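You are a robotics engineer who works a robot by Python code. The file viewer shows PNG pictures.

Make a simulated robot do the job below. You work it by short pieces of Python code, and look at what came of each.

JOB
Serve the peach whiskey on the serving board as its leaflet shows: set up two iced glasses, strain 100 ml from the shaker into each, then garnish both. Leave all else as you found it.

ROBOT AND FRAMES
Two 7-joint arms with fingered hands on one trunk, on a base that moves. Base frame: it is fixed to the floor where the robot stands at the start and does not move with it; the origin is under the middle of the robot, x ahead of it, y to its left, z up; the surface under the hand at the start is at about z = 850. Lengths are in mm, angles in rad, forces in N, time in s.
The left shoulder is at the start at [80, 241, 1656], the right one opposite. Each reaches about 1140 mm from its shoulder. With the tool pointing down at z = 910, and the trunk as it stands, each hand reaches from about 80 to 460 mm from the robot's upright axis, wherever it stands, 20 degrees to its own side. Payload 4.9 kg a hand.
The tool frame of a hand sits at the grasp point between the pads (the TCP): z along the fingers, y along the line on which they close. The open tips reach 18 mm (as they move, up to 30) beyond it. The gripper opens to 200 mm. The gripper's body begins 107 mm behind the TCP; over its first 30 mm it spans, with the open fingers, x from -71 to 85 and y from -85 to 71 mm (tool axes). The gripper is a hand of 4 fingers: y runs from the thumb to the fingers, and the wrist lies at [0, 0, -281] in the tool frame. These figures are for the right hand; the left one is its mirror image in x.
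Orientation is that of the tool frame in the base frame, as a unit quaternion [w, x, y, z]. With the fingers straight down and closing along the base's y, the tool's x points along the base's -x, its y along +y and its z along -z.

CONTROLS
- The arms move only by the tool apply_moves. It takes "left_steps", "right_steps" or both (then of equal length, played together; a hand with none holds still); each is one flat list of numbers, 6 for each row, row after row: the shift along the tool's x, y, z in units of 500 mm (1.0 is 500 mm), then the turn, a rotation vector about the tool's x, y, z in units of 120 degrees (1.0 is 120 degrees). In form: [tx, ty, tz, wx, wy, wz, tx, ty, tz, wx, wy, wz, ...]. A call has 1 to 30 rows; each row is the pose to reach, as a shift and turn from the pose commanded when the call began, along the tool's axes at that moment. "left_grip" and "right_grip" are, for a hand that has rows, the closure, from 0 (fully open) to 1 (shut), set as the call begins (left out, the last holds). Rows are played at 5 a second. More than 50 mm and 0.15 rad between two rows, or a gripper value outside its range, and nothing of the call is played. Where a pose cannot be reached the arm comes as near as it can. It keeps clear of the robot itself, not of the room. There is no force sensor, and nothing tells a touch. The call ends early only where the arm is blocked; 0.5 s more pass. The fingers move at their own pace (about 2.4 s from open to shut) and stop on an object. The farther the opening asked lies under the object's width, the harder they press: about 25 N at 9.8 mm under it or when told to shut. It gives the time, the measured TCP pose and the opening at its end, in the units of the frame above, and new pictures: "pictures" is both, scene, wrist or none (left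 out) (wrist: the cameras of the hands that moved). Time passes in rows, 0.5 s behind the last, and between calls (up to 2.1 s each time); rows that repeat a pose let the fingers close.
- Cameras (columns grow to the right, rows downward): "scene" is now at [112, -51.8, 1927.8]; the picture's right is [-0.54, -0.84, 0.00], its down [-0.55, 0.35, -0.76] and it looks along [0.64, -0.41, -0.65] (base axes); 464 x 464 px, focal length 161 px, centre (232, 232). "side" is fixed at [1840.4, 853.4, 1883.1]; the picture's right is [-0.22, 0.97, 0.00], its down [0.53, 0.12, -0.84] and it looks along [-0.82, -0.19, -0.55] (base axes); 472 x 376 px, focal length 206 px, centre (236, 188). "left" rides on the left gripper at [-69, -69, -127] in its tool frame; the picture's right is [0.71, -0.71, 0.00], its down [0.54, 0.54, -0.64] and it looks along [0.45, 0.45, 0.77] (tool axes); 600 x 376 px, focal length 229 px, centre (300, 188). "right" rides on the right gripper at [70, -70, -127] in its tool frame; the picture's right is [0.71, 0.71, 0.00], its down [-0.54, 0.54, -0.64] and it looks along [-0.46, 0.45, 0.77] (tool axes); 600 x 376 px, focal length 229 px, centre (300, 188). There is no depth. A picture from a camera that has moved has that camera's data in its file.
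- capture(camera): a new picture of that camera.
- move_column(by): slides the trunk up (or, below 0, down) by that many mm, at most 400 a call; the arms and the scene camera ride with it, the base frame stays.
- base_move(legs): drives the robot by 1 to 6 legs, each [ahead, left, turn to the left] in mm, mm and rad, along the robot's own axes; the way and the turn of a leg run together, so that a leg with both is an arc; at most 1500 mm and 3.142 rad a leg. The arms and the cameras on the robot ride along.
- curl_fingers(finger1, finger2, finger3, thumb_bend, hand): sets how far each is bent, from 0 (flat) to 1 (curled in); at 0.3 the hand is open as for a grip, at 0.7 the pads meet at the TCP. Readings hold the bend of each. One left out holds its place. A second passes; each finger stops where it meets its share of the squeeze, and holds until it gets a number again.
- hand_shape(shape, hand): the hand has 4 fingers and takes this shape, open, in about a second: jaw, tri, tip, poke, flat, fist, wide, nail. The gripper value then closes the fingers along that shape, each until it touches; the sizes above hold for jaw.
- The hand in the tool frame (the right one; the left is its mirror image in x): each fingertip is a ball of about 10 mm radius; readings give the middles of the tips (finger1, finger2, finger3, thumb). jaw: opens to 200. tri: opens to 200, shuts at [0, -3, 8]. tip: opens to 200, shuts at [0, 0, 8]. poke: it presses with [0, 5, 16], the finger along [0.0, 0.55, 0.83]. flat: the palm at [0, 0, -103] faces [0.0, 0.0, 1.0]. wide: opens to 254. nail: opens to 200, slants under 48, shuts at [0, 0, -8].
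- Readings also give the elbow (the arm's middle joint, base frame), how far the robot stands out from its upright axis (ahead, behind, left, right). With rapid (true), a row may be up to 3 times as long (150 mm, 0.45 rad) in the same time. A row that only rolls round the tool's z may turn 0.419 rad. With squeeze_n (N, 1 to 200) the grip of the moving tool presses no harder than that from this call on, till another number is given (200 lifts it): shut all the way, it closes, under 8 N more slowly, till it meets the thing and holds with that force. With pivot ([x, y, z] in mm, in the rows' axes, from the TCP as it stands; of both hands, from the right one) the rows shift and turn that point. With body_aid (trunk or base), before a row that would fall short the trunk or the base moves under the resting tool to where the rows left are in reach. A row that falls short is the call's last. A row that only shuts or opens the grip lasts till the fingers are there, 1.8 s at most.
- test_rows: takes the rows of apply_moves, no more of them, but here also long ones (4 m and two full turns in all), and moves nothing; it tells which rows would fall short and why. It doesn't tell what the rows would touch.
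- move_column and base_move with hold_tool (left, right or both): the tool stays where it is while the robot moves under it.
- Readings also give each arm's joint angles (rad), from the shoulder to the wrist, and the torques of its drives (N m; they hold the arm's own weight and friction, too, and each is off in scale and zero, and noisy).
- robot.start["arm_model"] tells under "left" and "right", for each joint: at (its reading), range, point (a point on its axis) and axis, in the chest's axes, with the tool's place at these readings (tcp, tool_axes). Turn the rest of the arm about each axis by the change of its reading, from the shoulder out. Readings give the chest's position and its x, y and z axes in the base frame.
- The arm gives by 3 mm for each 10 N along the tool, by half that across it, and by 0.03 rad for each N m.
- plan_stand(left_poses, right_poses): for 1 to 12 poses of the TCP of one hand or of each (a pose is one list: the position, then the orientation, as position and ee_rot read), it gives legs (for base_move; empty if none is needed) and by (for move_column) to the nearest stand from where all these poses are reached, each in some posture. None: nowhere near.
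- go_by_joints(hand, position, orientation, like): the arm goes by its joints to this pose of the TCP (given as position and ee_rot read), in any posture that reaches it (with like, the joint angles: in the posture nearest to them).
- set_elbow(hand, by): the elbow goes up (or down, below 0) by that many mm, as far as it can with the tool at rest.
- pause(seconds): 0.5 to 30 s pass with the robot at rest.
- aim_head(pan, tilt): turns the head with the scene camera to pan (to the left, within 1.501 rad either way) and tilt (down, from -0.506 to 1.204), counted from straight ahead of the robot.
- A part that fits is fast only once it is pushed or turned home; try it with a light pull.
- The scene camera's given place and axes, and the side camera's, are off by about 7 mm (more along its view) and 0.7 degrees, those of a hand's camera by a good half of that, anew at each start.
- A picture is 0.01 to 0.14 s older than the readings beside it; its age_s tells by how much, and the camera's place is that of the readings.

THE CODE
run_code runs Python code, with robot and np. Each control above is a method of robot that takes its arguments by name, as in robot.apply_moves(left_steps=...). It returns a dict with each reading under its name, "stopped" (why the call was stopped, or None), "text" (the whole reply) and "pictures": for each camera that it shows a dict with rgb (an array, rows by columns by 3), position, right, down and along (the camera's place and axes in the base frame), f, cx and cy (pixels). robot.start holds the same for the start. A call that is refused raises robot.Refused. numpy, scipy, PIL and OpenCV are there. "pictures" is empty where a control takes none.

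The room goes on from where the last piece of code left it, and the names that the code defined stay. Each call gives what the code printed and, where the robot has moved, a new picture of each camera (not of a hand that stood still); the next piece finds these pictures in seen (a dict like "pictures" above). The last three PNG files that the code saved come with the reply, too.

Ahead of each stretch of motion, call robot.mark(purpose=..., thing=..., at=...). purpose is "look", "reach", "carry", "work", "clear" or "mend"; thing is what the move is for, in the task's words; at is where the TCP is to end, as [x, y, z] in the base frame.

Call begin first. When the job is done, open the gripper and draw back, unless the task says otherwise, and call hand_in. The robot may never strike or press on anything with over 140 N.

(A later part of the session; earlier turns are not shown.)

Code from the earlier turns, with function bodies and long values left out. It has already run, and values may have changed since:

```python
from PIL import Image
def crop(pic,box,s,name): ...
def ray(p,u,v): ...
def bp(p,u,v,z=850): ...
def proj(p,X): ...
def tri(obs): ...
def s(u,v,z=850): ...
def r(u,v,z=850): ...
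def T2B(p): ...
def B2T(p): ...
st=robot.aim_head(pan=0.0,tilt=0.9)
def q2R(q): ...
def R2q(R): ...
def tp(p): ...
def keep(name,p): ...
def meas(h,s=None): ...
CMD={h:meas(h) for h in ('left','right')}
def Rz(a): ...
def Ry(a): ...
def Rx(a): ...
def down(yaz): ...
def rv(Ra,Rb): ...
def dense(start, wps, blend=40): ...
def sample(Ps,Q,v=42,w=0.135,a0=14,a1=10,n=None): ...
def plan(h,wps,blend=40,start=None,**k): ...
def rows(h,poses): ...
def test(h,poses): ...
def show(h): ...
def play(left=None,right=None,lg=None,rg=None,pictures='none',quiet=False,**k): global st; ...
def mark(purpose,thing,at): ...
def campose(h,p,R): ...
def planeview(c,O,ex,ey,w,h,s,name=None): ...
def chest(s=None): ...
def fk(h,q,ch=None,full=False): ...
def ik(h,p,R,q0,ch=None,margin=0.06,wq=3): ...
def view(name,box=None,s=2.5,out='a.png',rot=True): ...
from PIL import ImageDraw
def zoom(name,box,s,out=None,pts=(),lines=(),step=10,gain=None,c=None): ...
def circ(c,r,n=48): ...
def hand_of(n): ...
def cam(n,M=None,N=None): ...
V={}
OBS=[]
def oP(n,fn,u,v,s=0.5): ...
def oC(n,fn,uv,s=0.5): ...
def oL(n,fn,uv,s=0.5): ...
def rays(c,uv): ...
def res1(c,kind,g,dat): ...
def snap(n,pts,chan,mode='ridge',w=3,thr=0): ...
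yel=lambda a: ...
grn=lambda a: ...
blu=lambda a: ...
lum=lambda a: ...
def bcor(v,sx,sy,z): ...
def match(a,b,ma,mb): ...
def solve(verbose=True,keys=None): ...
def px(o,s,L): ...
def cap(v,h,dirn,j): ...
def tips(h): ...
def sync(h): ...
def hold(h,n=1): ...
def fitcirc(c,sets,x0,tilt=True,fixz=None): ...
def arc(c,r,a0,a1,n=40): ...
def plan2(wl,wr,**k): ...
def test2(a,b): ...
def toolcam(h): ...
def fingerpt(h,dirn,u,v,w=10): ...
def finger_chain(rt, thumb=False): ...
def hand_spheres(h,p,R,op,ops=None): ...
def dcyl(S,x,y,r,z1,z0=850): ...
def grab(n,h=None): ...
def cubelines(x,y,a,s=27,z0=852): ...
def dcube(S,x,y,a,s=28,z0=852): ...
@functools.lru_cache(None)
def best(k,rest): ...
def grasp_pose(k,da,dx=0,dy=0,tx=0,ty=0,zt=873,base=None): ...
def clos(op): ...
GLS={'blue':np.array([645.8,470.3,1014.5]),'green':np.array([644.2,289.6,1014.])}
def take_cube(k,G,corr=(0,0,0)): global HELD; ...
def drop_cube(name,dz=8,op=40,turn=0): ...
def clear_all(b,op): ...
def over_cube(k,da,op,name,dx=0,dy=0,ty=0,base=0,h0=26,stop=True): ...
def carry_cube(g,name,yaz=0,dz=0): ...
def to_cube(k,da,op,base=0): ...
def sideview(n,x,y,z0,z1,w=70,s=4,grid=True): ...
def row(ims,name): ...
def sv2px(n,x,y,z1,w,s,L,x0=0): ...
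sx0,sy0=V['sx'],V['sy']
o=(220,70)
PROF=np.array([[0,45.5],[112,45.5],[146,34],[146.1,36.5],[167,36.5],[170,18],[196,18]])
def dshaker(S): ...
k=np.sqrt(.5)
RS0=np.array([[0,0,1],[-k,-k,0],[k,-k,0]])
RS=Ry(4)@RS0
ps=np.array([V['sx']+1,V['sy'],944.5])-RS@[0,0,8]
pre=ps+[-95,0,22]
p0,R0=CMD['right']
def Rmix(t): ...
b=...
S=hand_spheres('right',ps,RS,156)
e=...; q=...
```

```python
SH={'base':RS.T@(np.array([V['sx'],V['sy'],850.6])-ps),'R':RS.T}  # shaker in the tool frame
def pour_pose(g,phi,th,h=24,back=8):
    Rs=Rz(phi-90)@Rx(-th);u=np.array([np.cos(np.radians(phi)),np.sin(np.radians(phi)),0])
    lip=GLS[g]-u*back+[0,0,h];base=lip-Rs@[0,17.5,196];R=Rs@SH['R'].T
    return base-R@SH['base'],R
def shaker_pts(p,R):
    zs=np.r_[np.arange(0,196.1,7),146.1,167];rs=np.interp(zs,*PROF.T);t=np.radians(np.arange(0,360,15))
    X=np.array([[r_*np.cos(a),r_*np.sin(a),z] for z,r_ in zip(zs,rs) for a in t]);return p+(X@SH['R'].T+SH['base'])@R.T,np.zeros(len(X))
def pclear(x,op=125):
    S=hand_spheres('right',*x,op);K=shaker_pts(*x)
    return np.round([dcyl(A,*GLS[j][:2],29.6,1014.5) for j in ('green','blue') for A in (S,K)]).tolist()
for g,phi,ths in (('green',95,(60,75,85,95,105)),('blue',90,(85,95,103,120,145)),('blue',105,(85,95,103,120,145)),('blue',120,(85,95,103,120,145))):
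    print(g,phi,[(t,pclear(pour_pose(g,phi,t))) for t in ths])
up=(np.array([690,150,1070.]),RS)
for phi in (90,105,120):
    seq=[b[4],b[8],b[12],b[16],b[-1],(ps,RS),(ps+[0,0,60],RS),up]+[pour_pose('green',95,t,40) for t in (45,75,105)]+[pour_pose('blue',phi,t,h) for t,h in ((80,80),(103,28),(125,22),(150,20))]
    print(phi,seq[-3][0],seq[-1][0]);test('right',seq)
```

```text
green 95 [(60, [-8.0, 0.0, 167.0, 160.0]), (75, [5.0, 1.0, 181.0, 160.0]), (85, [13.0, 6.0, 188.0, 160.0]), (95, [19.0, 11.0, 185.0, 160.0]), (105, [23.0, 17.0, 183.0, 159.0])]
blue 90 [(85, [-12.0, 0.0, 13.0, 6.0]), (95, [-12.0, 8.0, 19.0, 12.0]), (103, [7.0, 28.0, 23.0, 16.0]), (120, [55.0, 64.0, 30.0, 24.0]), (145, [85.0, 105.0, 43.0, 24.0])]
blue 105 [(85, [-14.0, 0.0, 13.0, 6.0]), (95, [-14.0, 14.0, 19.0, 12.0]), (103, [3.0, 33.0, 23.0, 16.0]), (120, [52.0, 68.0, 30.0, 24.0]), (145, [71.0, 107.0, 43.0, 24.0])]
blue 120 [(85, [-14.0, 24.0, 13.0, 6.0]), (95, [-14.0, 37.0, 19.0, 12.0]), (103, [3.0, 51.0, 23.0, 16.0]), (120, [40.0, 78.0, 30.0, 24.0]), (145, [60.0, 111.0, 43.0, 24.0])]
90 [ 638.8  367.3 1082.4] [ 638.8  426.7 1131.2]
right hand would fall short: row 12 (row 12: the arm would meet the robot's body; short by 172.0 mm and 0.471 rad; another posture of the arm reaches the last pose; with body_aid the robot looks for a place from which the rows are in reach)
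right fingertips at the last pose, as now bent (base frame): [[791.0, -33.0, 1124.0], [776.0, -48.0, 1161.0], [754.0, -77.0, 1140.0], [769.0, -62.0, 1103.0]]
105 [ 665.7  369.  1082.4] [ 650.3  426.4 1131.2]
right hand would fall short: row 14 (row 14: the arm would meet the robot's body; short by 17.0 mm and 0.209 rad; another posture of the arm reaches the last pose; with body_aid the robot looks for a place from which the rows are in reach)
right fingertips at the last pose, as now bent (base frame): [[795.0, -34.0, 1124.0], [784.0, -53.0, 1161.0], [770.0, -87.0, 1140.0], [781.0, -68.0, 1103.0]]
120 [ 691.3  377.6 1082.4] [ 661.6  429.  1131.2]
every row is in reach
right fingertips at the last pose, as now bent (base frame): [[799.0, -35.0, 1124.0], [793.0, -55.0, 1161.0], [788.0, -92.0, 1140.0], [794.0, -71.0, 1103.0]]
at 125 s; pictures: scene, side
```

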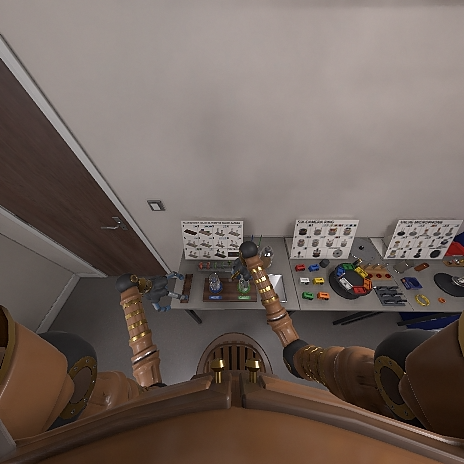

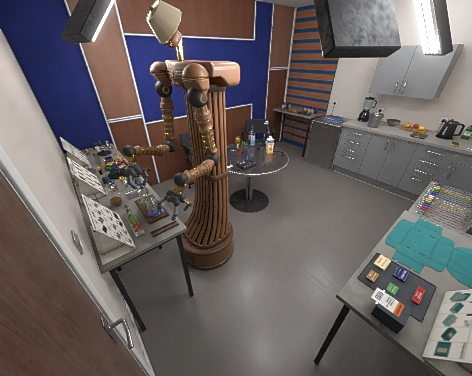

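```python
mark('reach','shaker',ps)
play(right=b,rg=clos(158),pictures='wrist');grab('R37')
print(tips('right'))
zoom('R37',(200,60,400,340),5,'a.png',c=cam('R37'),lines=[circ([V['sx'],V['sy'],850.6+z],r_) for z,r_ in PROF[[0,1,3,4,6]]])
sideview('R37',V['sx'],V['sy'],820,1060,s=5,grid=False).save('b.png')
```

```text
right at [723.9 133.8 968. ] err [-1.2 -0.1  0.9] rot err(deg) [-0.1 -0.1  0.3] open 156.2 jaw q [-0.21, -0.4, 0.05, 1.45, 0.38, 0.48, 2.05] elbow [ 110.9   74.9 1228.9] t 129.4
right tips tool [[87.8, -0.7, 8.2], [-0.6, 88.4, 8.6], [-87.7, -1.2, 7.8], [0.3, -88.8, 8.3]] bend [0.39, 0.39, 0.39, 0.39]
[[ 736.7   72.3 1030. ]
 [ 728.6   71.6  904.7]
 [ 727.2  196.6  906.4]
 [ 736.1  196.5 1030.2]]
at 129 s; pictures: scene, right, side, a.png, b.png
```

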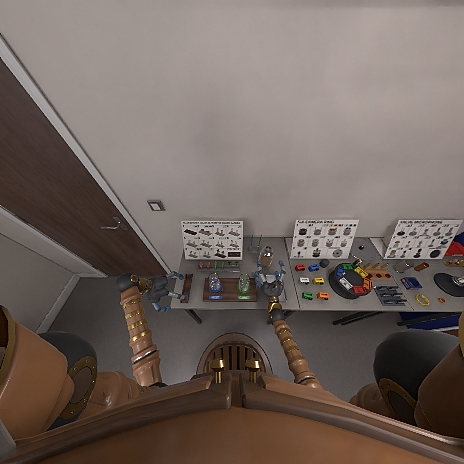

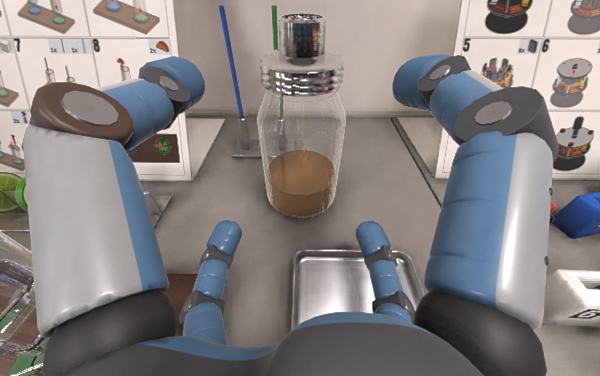

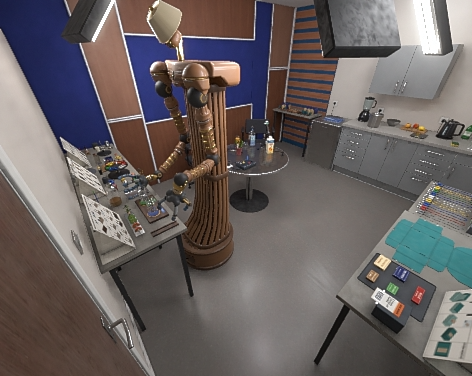

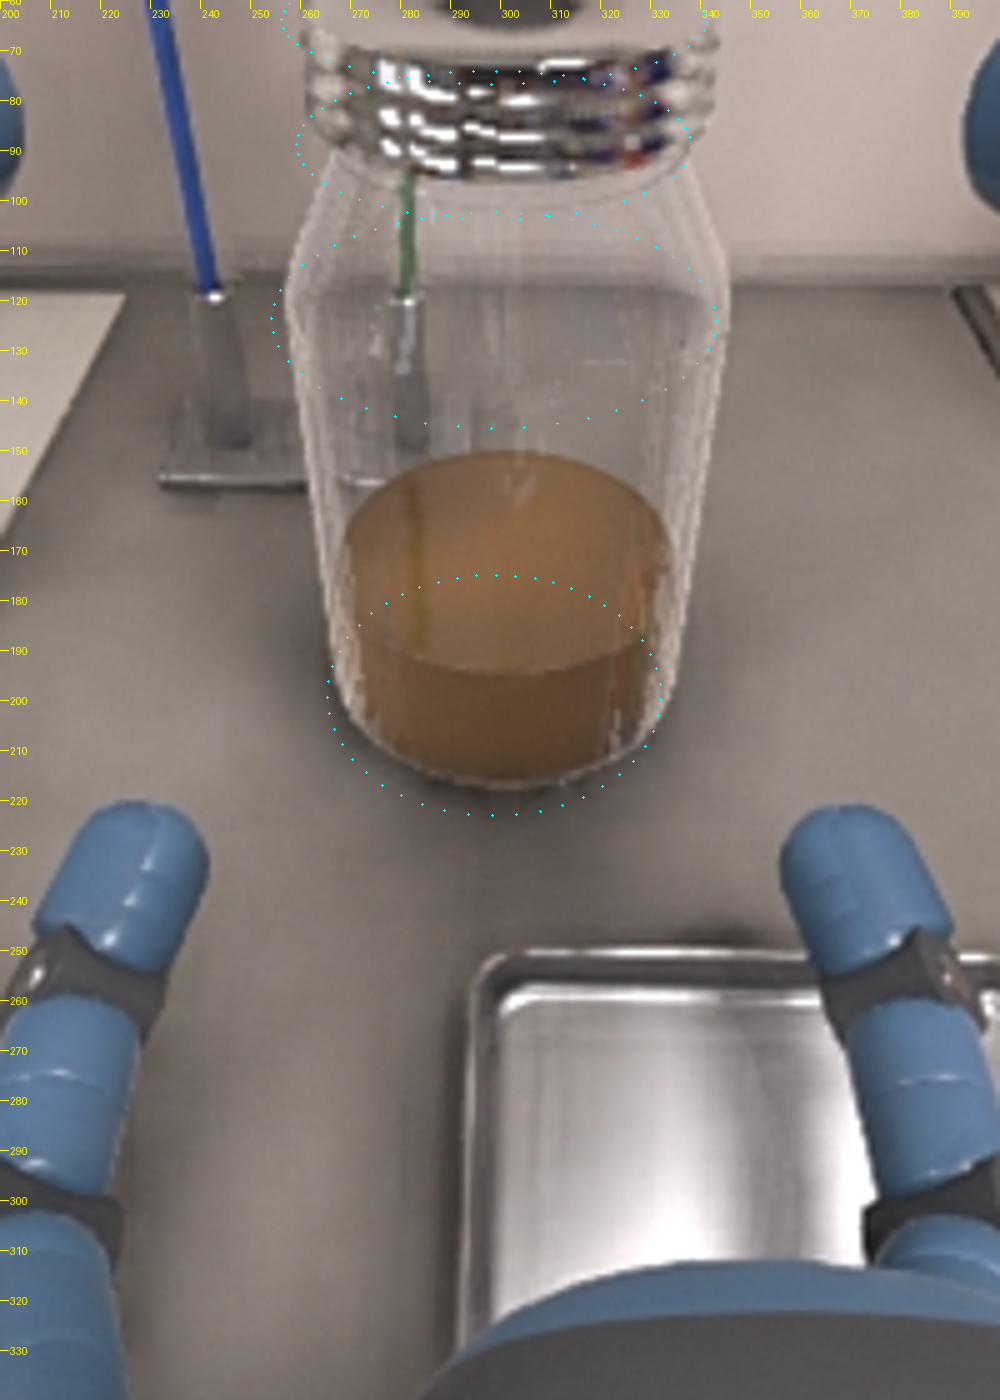

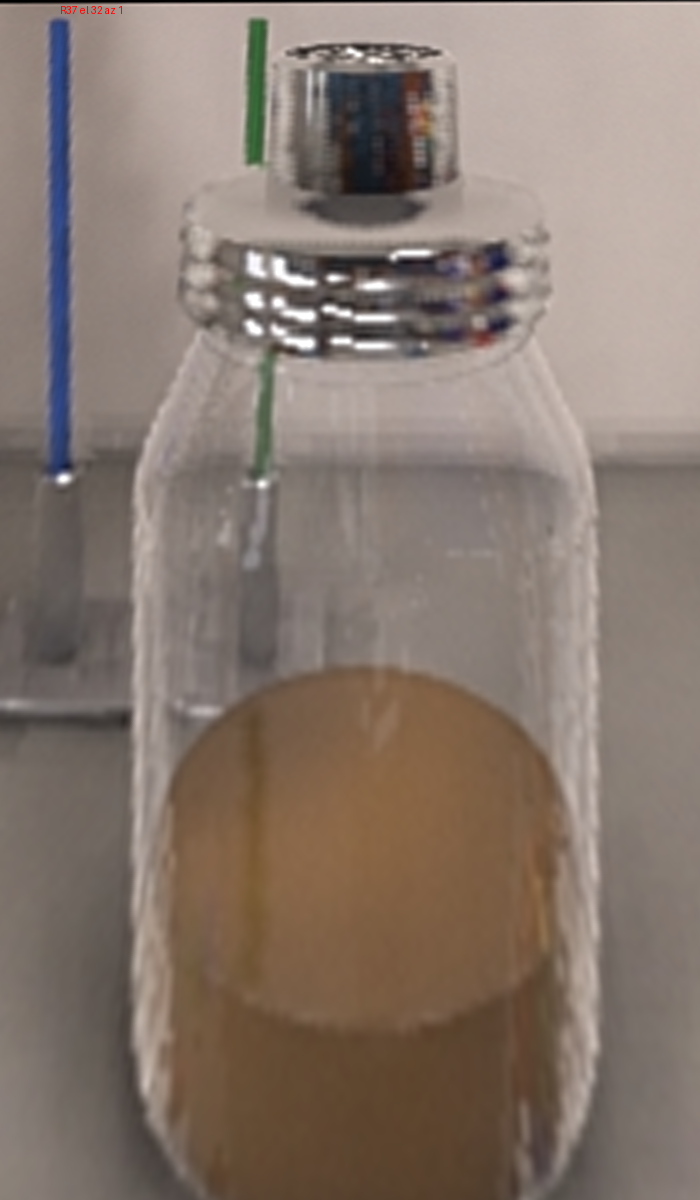

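```python
def is_bottom(o_):
    try: g=o_[2](V)
    except Exception: return False
    return o_[1]=='c' and abs(g[0]-V['sx'])<1e-6 and abs(g[3]-V['sr'])<1e-6
OBS[:]=[o_ for o_ in OBS if not is_bottom(o_)];V.pop('sr',None)
o=(200,60)
oC('R37',lambda v:(v['sx'],v['sy'],v['sl'],v['sri']),px(o,5,[(345,535),(375,492),(435,459),(505,450),(580,460),(640,495),(668,545),(605,650),(500,674),(400,648)]))
oP('R37',lambda v:[v['tbx'],v['tby'],v['tz']],*px(o,5,(212,293)));oP('R37',lambda v:[v['tgx'],v['tgy'],v['tz']],*px(o,5,(408,297)),1.5)
oP('R13',lambda v:[v['tbx'],v['tby'],v['tz']],170+1272/4.5,40+168/4.5);oP('R13',lambda v:[v['tgx'],v['tgy'],v['tz']],170+1033/4.5,40+68/4.5)
oP('R14',lambda v:[v['tbx'],v['tby'],v['tz']],170+1070/3.5,40+272/3.5);oP('R14',lambda v:[v['tgx'],v['tgy'],v['tz']],170+851/3.5,40+193/3.5)
oP('R15',lambda v:[v['sbx'],v['sby'],v['sbz']],200+473/4.5,1343/4.5);oP('R15',lambda v:[v['sgx'],v['sgy'],v['sgz']],200+318/4.5,1321/4.5)
a_=sv2px('R37',V['sx'],V['sy'],1060,70,5,[(59,19),(258,19)]);oP('R37',lambda v:[v['sbx'],v['sby'],v['sbz']],*a_[0]);oP('R37',lambda v:[v['sgx'],v['sgy'],v['sgz']],*a_[1])
oP('R13',lambda v:[v['sbx'],v['sby'],v['sbz']],530,197.5,0.8)
V['bex']=1061
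for n,uv in (('R37',[(245,116.3),(370,116.6)]),('R12',[(250,156.5),(385,157)]),('L11',[(240,308),(290,308.5)]),('L2',[(160,112.5),(185,112.5)])): oL(n,lambda v:[[v['bex'],0,v['zt']],[v['bex']+1.0,300,v['zt']]],uv,1.0)
solve(keys=['s','t','z','g','be','rL','rR'])
zoom('R37',(200,0,400,240),6,'a.png',c=cam('R37'),lines=[circ([V['sx'],V['sy'],850.6+z],r_) for z,r_ in PROF[[0,1,3,4,6]]]+[circ([V['sx'],V['sy'],V['sl']],V['sri'])])
row([sideview(n,V['sx'],V['sy'],800,980,s=6,grid=False) for n in ('right0','right1')],'b.png')
```

```text
resid Ltool p [182.5 302.5] 0.91
  resid Ltool p [402.5 258.8] 1.24
  resid R37 p [281.6 119.4] 2.02
cost 88.9 mount {'left': array([-0.1,  2. ,  9.6, -8.4, -1.1, -2. ]), 'right': array([ 2.8, -1.7, -1.2,  2.9, -3.2, -4.2])} sd [0.3 0.5 0.8 1.5 1.6 1.1 0.3 0.5 0.9 1.3 1.5 1.3]
zt=851.6±0.9  zb=868.6±0.9  rLx=644.8±0.5  rLy=468.3±0.4  rRx=643.9±0.6  rRy=289.1±0.6  g1x=795.6±0.8  g1y=679.4±0.4  g1z=990.8±0.8  g1r=29.2±0.2  g2x=993.8±1.1  g2y=101.7±0.6  sx=826.4±0.7  sy=133.5±0.5  sri=42.4±0.3  sl=895.6±0.7  gro=29.6±0.2  gri=27.0±0.2  sbx=935.8±0.7  sby=225.2±0.5  sbz=1045.2±0.8  sgx=936.2±1.4  sgy=165.0±0.6  sgz=1045.7±0.8  tbx=935.5±0.7  tby=225.1±0.5  tgx=934.9±0.7  tgy=168.3±0.5  tz=908.6±0.8  bex=1060.4±1.8
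at 129 s; pictures: a.png, b.png
```

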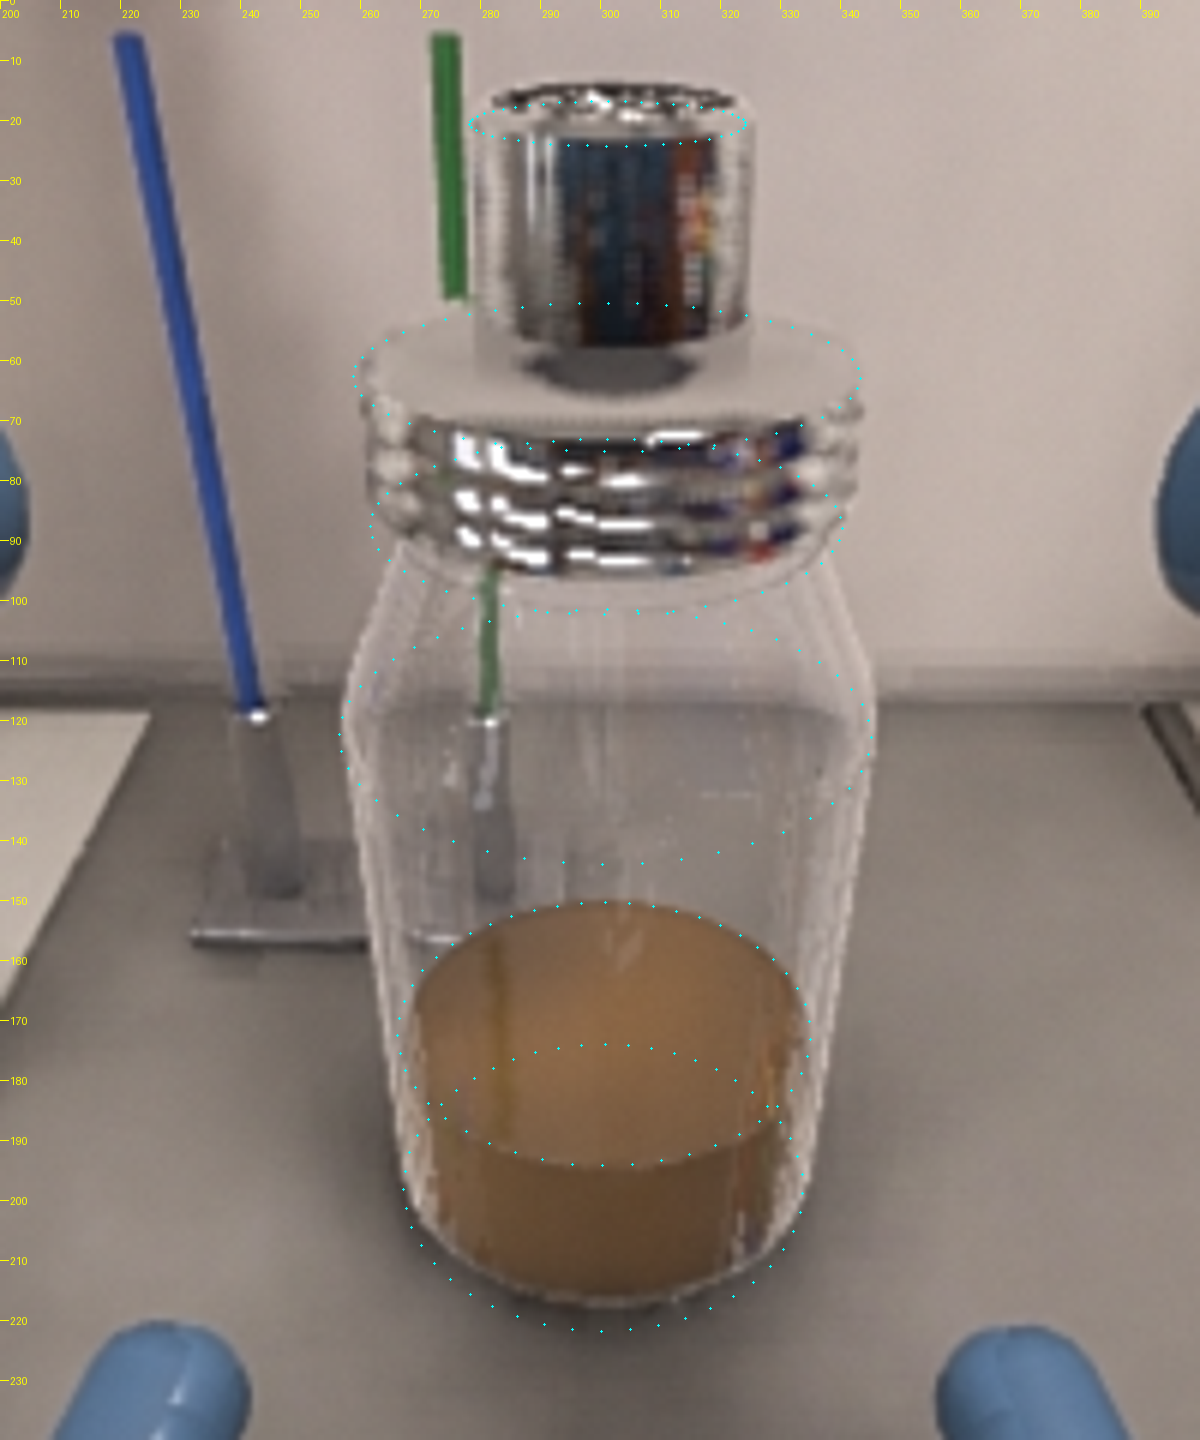

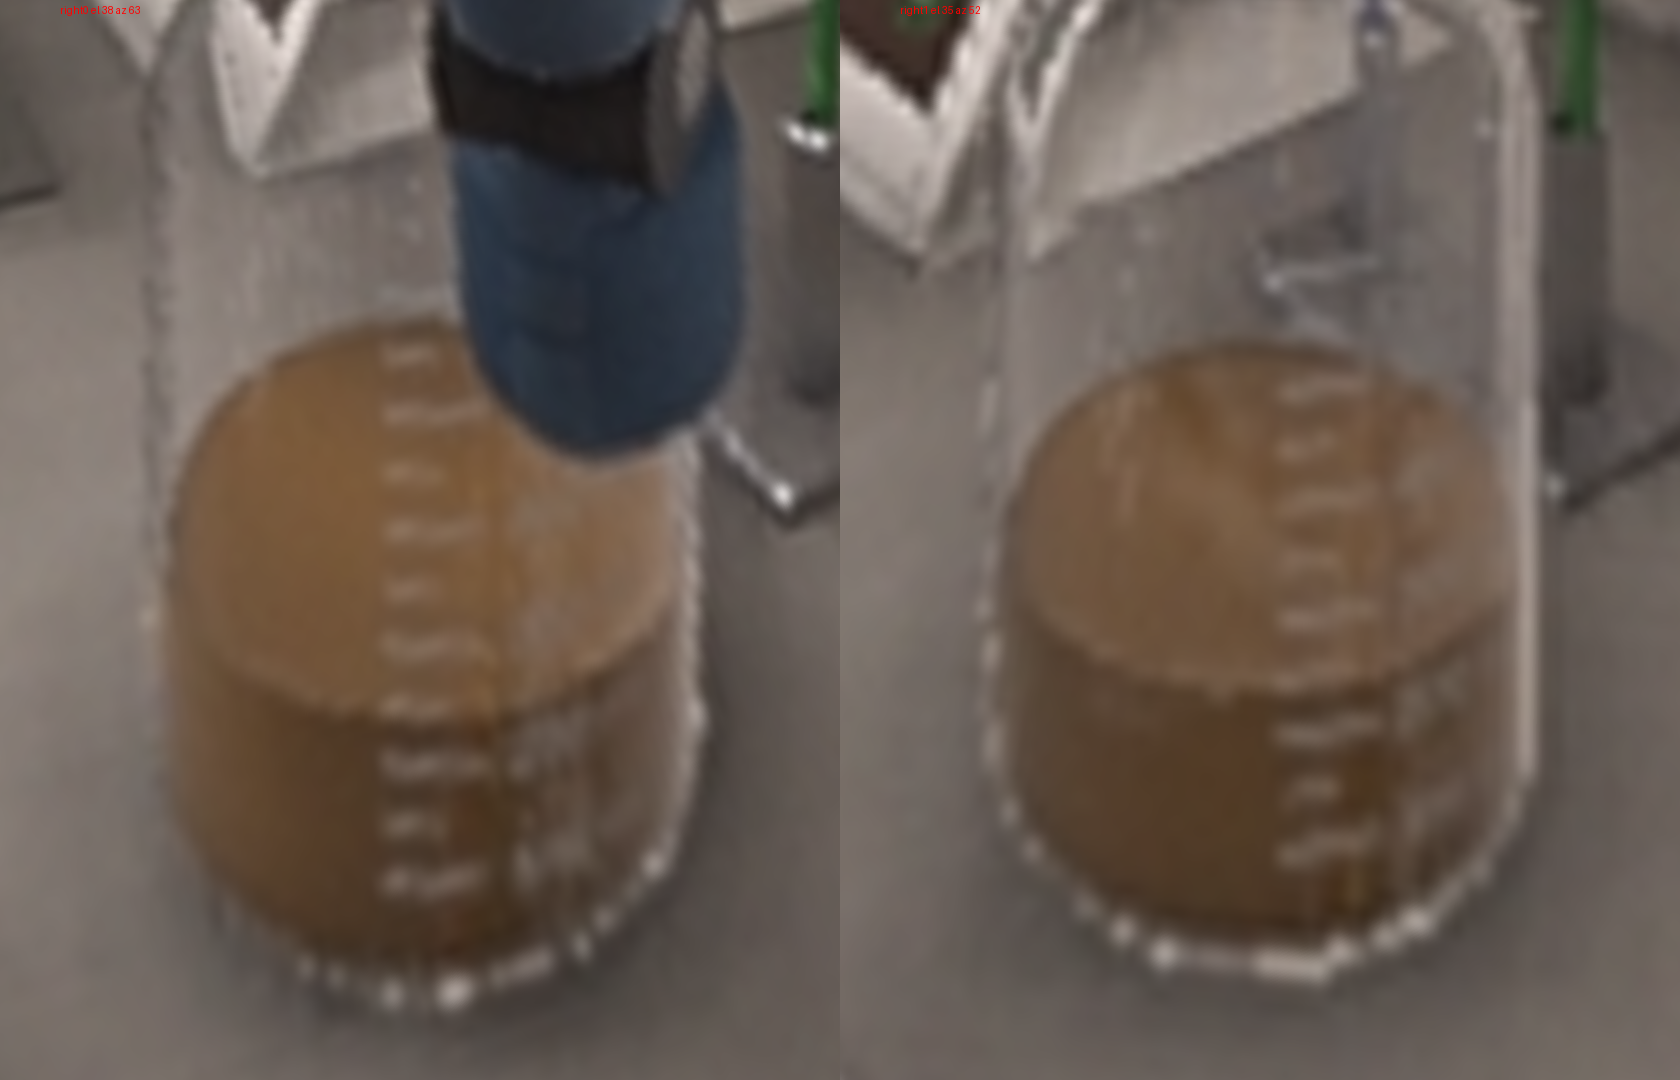

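```python
ps=np.array([V['sx']+2.5,V['sy'],945])-RS@[0,0,8]
mark('reach','shaker',ps)
play(right=plan('right',[(ps+[-30,0,3],RS),(ps,RS)],blend=20,a1=7),pictures='wrist');grab('R38')
play(right=hold('right'),rg=1.0,squeeze_n=30,pictures='wrist');grab('R39');print(tips('right'))
row([zoom(n,(180,0,420,300),3.5,c=cam(n),lines=[circ([V['sx'],V['sy'],851.6+z],r_) for z,r_ in PROF[[1,3,4]]]+[circ([V['sx'],V['sy'],V['sl']],V['sri'])]) for n in ('R38','R39')],'a.png')
```

```text
right at [820.4 133.5 946.1] err [-0.5 -0.   0.5] rot err(deg) [-0.1  0.   0.4] open 156.2 jaw q [-0.29, -0.18, 0.16, 1.23, 0.3, 0.47, 2.12] elbow [ 203.5   90.6 1207.4] t 131.1
right at [820.  134.8 948.4] err [-0.9  1.3  2.8] rot err(deg) [-0.3  0.1  0.2] open 105.2 jaw q [-0.29, -0.18, 0.16, 1.23, 0.3, 0.47, 2.12] elbow [ 203.5   90.6 1207.4] t 134.0
right tips tool [[59.5, 2.1, 8.3], [3.6, 72.6, 6.3], [-67.9, -3.8, 7.1], [0.1, -57.2, 6.6]] bend [0.5, 0.45, 0.47, 0.5]
[[831.3  91.5 988.5]
 [823.   80.7 899.6]
 [823.6 185.3 902.4]
 [829.3 175.4 988.1]]
at 134 s; pictures: scene, right, side, a.png
```

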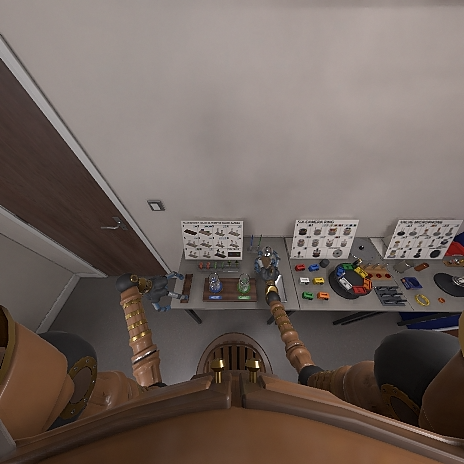

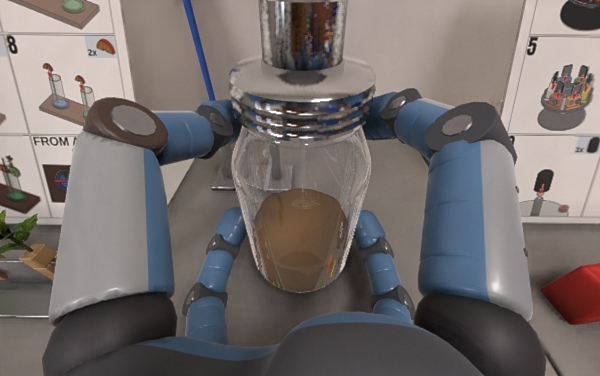

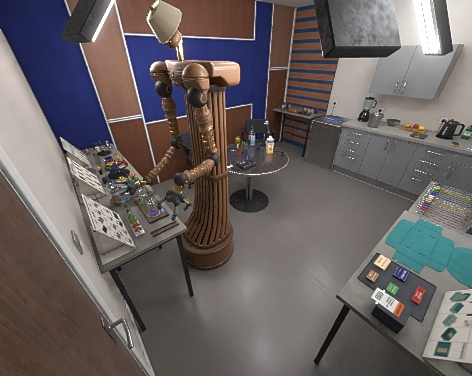

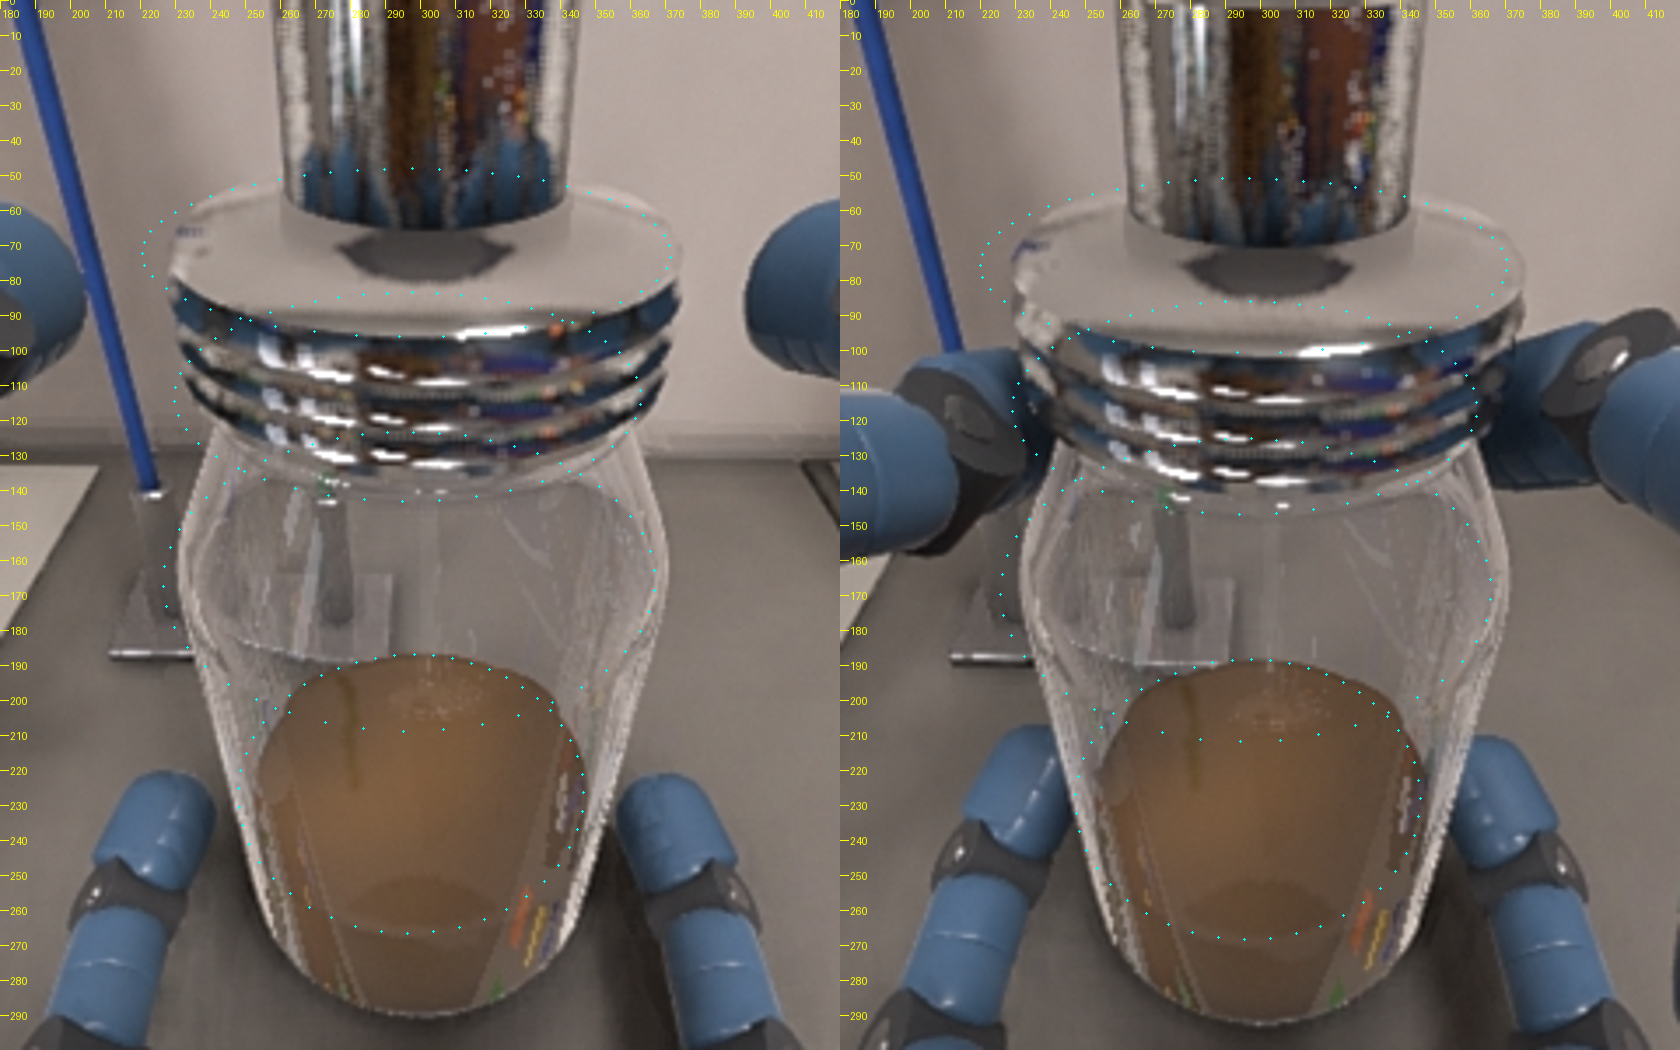

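```python
pm,Rm=meas('right');SH['base']=Rm.T@(np.array([V['sx'],pm[1]-2,851.6])-pm);SH['R']=Rm.T;GRASP=(CMD['right'][0].copy(),pm.copy(),Rm.copy());print(SH['base'])
GLS['blue'][2]=1015.6;GLS['green'][2]=1015.0
g=np.mgrid[-43:43.1:1.0,-43:43.1:1.0,3.5:196:1.0].reshape(3,-1).T
rin=np.interp(g[:,2],[0,112,146,166,166.1,196],[42.6,42.6,31.5,31.5,16,16]);CAV=g[np.hypot(g[:,0],g[:,1])<rin]
def hold_ml(th,lip=16):
    t=np.radians(th);h=CAV[:,2]*np.cos(t)-CAV[:,1]*np.sin(t);return (h<196*np.cos(t)-lip*np.sin(t)).sum()/1000
print([(t,round(hold_ml(t))) for t in (75,80,82,84,86,88,90,92,95,100,105,110,115,120,130,140,150)])
p0,R0=CMD['right']
w=[(p0+[0,0,55],R0),(np.array([770,125,1040.]),Rz(5)@Rx(-10)@R0),pour_pose('green',108,45,h=75,back=45),pour_pose('green',110,65,h=48,back=18),pour_pose('green',110,78,h=33,back=10)]
b=plan('right',w,blend=30,v=22,w=0.09,a0=5,a1=3);print(len(b),[pclear(x,110)[:2] for x in b],[round(min(dcyl(A,935,y,3.5,1046) for y in (166,225) for A in (shaker_pts(*x),hand_spheres('right',*x,110)))) for x in b[:8]])
o=test('right',b)
```

```text
[-66.9  69.1  13.3]
[(75, 601), (80, 473), (82, 420), (84, 367), (86, 314), (88, 263), (90, 219), (92, 166), (95, 101), (100, 29), (105, 5), (110, 1), (115, 0), (120, 0), (130, 0), (140, 0), (150, 0)]
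24 [[66.0, 167.0], [66.0, 167.0], [66.0, 167.0], [67.0, 164.0], [70.0, 156.0], [77.0, 147.0], [81.0, 136.0], [81.0, 124.0], [72.0, 110.0], [58.0, 98.0], [45.0, 86.0], [36.0, 74.0], [28.0, 61.0], [21.0, 49.0], [15.0, 40.0], [11.0, 34.0], [9.0, 27.0], [8.0, 22.0], [8.0, 18.0], [9.0, 15.0], [9.0, 13.0], [10.0, 11.0], [10.0, 11.0], [11.0, 10.0]] [64, 64, 64, 69, 80, 97, 115, 128]
every row is in reach
right fingertips at the last pose, as now bent (base frame): [[668.0, -240.0, 1094.0], [634.0, -322.0, 1086.0], [641.0, -299.0, 984.0], [671.0, -223.0, 1012.0]]
at 134 s; pictures: scene, side
```

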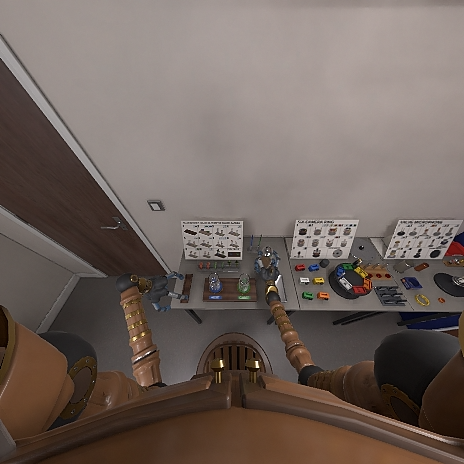

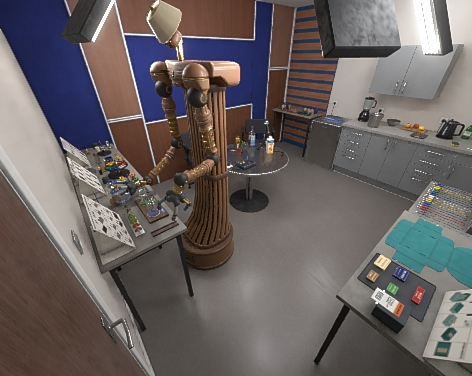

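```python
def hold_ml2(th,lip=16):
    t=np.radians(th);h=CAV[:,2]*np.cos(t)-CAV[:,1]*np.sin(t);return (h<max(196*np.cos(t),166*np.cos(t))-lip*np.sin(t)).sum()/1000
print([(t,round(hold_ml2(t))) for t in (90,92,94,96,98,100,105,110,115,120)])
OPS=[60,70,70,60]
def env(x):
    S=hand_spheres('right',*x,110,ops=OPS);K=shaker_pts(*x);A=(np.r_[S[0],K[0]],np.r_[S[1],K[1]]);C,rad=A
    leaf=np.where((C[:,1]>270),((C-[858,0,855])@[-0.847,0,0.532])-rad,999).min()
    return np.round([dcyl(A,*GLS[j][:2],29.6,1015.5) for j in ('green','blue')]+[min(dcyl(A,797,y,18,975) for y in (322,375)),min(dcyl(A,935,y,3.5,1046) for y in (166,225)),leaf]).astype(int).tolist()
for phi in (160,170,180):
    print(phi,[env(pour_pose(g,phi,t,h,10)) for g,t,h in (('green',80,34),('green',90,28),('blue',84,34),('blue',93,27),('blue',102,24))])
def up_pose(x,y,zb,phi,th=0):
    R=Rz(phi-90)@Rx(-th)@SH['R'].T;return np.array([x,y,zb])-R@SH['base'],R
for phi in (170,180):
    w=[(p0+[0,0,60],R0),(np.array([795,150,1050.]),Rz(22)@Rx(-12)@R0),pour_pose('green',phi-25,45,h=85,back=45),pour_pose('green',phi,66,h=52,back=18),pour_pose('green',phi,80,h=34,back=10)]
    b=plan('right',w,blend=40,v=24,w=0.1,a0=5,a1=3);print(len(b),[env(x) for x in b[::2]])
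    seq=b[::2]+[b[-1]]+[pour_pose(g,phi,t,h,10) for g,t,h in (('green',96,26),('green',82,36),('blue',82,36),('blue',108,24))]
    test('right',seq)
    q=np.array(st['right_joint angles'])
    for x in seq: q,e=ik('right',*x,q)
    print(q.round(2).tolist(),e,fk('right',q,None,True)[2][3])
```

```text
[(90, 219), (92, 178), (94, 144), (96, 114), (98, 86), (100, 64), (105, 34), (110, 21), (115, 14), (120, 12)]
160 [[11, 143, 49, 82, 119], [13, 143, 62, 86, 130], [-18, 14, 1, 169, 93], [-14, 14, 18, 171, 102], [-6, 17, 40, 177, 117]]
170 [[11, 135, 32, 85, 85], [13, 134, 46, 88, 94], [-1, 14, -1, 163, 88], [2, 14, 17, 165, 96], [7, 17, 39, 170, 111]]
180 [[11, 126, 12, 82, 84], [13, 126, 28, 84, 92], [25, 14, 4, 141, 86], [28, 14, 21, 144, 95], [25, 17, 41, 149, 109]]
28 [[66, 244, 99, 64, 999], [66, 244, 99, 64, 999], [74, 253, 101, 69, 999], [89, 254, 106, 77, 999], [97, 244, 105, 81, 999], [76, 228, 100, 82, 999], [56, 213, 89, 83, 999], [38, 195, 77, 87, 999], [23, 178, 61, 88, 193], [14, 162, 43, 76, 136], [10, 148, 26, 72, 81], [11, 139, 23, 74, 81], [13, 136, 28, 80, 83], [12, 135, 32, 85, 85]]
right hand would fall short: row 18, 19 (row 18: joint 1 at its end (1 is at the shoulder); short by 55.0 mm and 0.0 rad; another posture of the arm reaches the last pose; with body_aid the robot looks for a place from which the rows are in reach)
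right fingertips at the last pose, as now bent (base frame): [[834.0, -51.0, 1114.0], [884.0, -116.0, 1151.0], [904.0, -139.0, 1051.0], [851.0, -72.0, 1034.0]]
[-1.81, -0.07, 1.57, 1.35, -1.36, 1.12, 1.78] 0.7864802469428506 [ 289.9   89.5 1211.8]
30 [[66, 244, 99, 64, 999], [66, 244, 99, 64, 999], [73, 252, 101, 68, 999], [88, 254, 106, 76, 999], [97, 246, 105, 79, 999], [82, 232, 97, 76, 999], [64, 218, 86, 73, 999], [49, 200, 70, 74, 999], [35, 183, 53, 75, 171], [22, 166, 35, 71, 111], [13, 151, 17, 70, 80], [10, 138, 5, 74, 82], [11, 130, 8, 78, 81], [13, 128, 9, 80, 82], [12, 126, 11, 81, 83]]
every row is in reach
right fingertips at the last pose, as now bent (base frame): [[839.0, -45.0, 1114.0], [899.0, -100.0, 1151.0], [923.0, -118.0, 1051.0], [859.0, -62.0, 1034.0]]
[-1.81, -0.07, 1.57, 1.38, -1.43, 1.2, 1.84] 37.708655633888874 [ 289.4   91.6 1211.6]
at 134 s; pictures: scene, side
```

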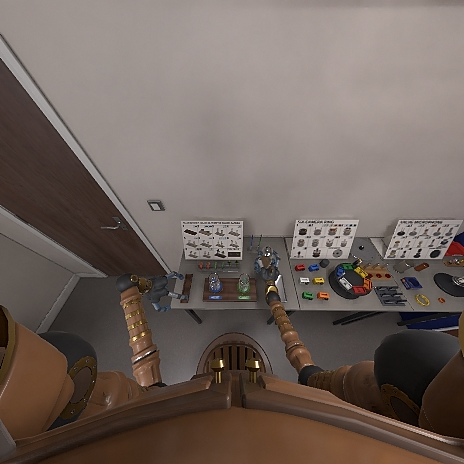

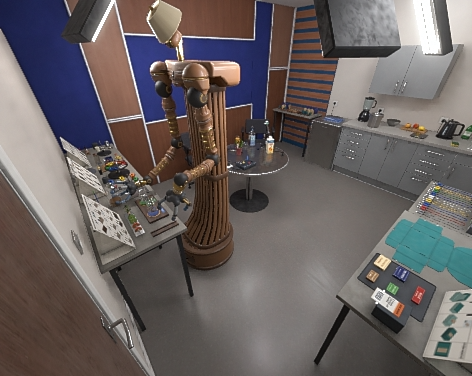

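```python
def yplane(n,y,x0=750,x1=850,z0=845,z1=1000,s=6):
    im=Image.fromarray(planeview(cam(n),[x0,y,z1],[1,0,0],[0,0,-1],x1-x0,z1-z0,s));d=ImageDraw.Draw(im)
    for z in range(int(np.ceil(z0/10))*10,z1,10):
        d.text((2,(z1-z)*s-5),str(z),fill='yellow')
        for x in range(x0,x1,10): d.point([((x-x0)*s,(z1-z)*s),((x-x0)*s+1,(z1-z)*s)],fill='cyan')
    for x in range(x0+10,x1,20): d.text(((x-x0)*s-8,2),str(x),fill='yellow')
    d.text((30,16),n,fill='red');return im
def xplane(n,x,y0=620,y1=290,z0=845,z1=1000,s=4):
    im=Image.fromarray(planeview(cam(n),[x,y0,z1],[0,-1,0],[0,0,-1],y0-y1,z1-z0,s));d=ImageDraw.Draw(im)
    for z in range(int(np.ceil(z0/10))*10,z1,10):
        d.text((2,(z1-z)*s-5),str(z),fill='yellow')
        for y in range(y1,y0,10): d.point([((y0-y)*s,(z1-z)*s),((y0-y)*s+1,(z1-z)*s)],fill='cyan')
    for y in range(y1,y0,20): d.text(((y0-y)*s-8,2),str(y),fill='yellow')
    d.text((30,16),n,fill='red');return im
def col(ims,name):
    W=Image.new('RGB',(max(i.width for i in ims),sum(i.height for i in ims)));y=0
    for i in ims: W.paste(i,(0,y));y+=i.height
    W.save(name)
V.update(rkx=795,rkz=900)
o=(110,0)
oL('L3',lambda v:[[v['rkx'],300,v['rkz']],[v['rkx']+2.6,600,v['rkz']]],px(o,5,[(230,848),(420,849),(920,850)]))
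oL('left1',lambda v:[[v['rkx'],300,v['rkz']],[v['rkx']+2.6,600,v['rkz']]],px(o,5,[(375,85),(215,372),(140,500)]))
oL('L8',lambda v:[[v['rkx'],300,v['rkz']],[v['rkx']+2.6,600,v['rkz']]],px((180,40),5,[(100,1058),(560,1060),(1160,1063)]))
oL('L15',lambda v:[[v['rkx'],300,v['rkz']],[v['rkx']+2.6,600,v['rkz']]],px((230,40),6,[(10,999),(820,1001)]))
solve(keys=['rk','k'])
col([xplane(n,V['rkx']+1.3,z0=860,z1=990) for n in ('L8','L15','R29')],'a.png')
row([yplane('L14',470,z1=980),yplane('R30',322,z1=980),yplane('R15',575,z1=980)],'b.png')
```

```text
resid Ltool p [182.5 302.5] 0.95
  resid Ltool p [402.5 258.8] 1.29
  resid R37 p [281.6 119.4] 2.02
cost 90.0 mount {'left': array([-0.1,  2. ,  9.5, -8.6, -1. , -1.6]), 'right': array([ 2.8, -1.7, -1.3,  2.9, -3.1, -4.3])} sd [0.3 0.5 0.8 1.5 1.6 1.1 0.3 0.5 0.9 1.3 1.5 1.3]
kx=763.8±0.8  ky=607.4±0.7  kz=853.8±1.3  rkx=789.9±0.7  rkz=890.6±1.1
at 134 s; pictures: a.png, b.png
```

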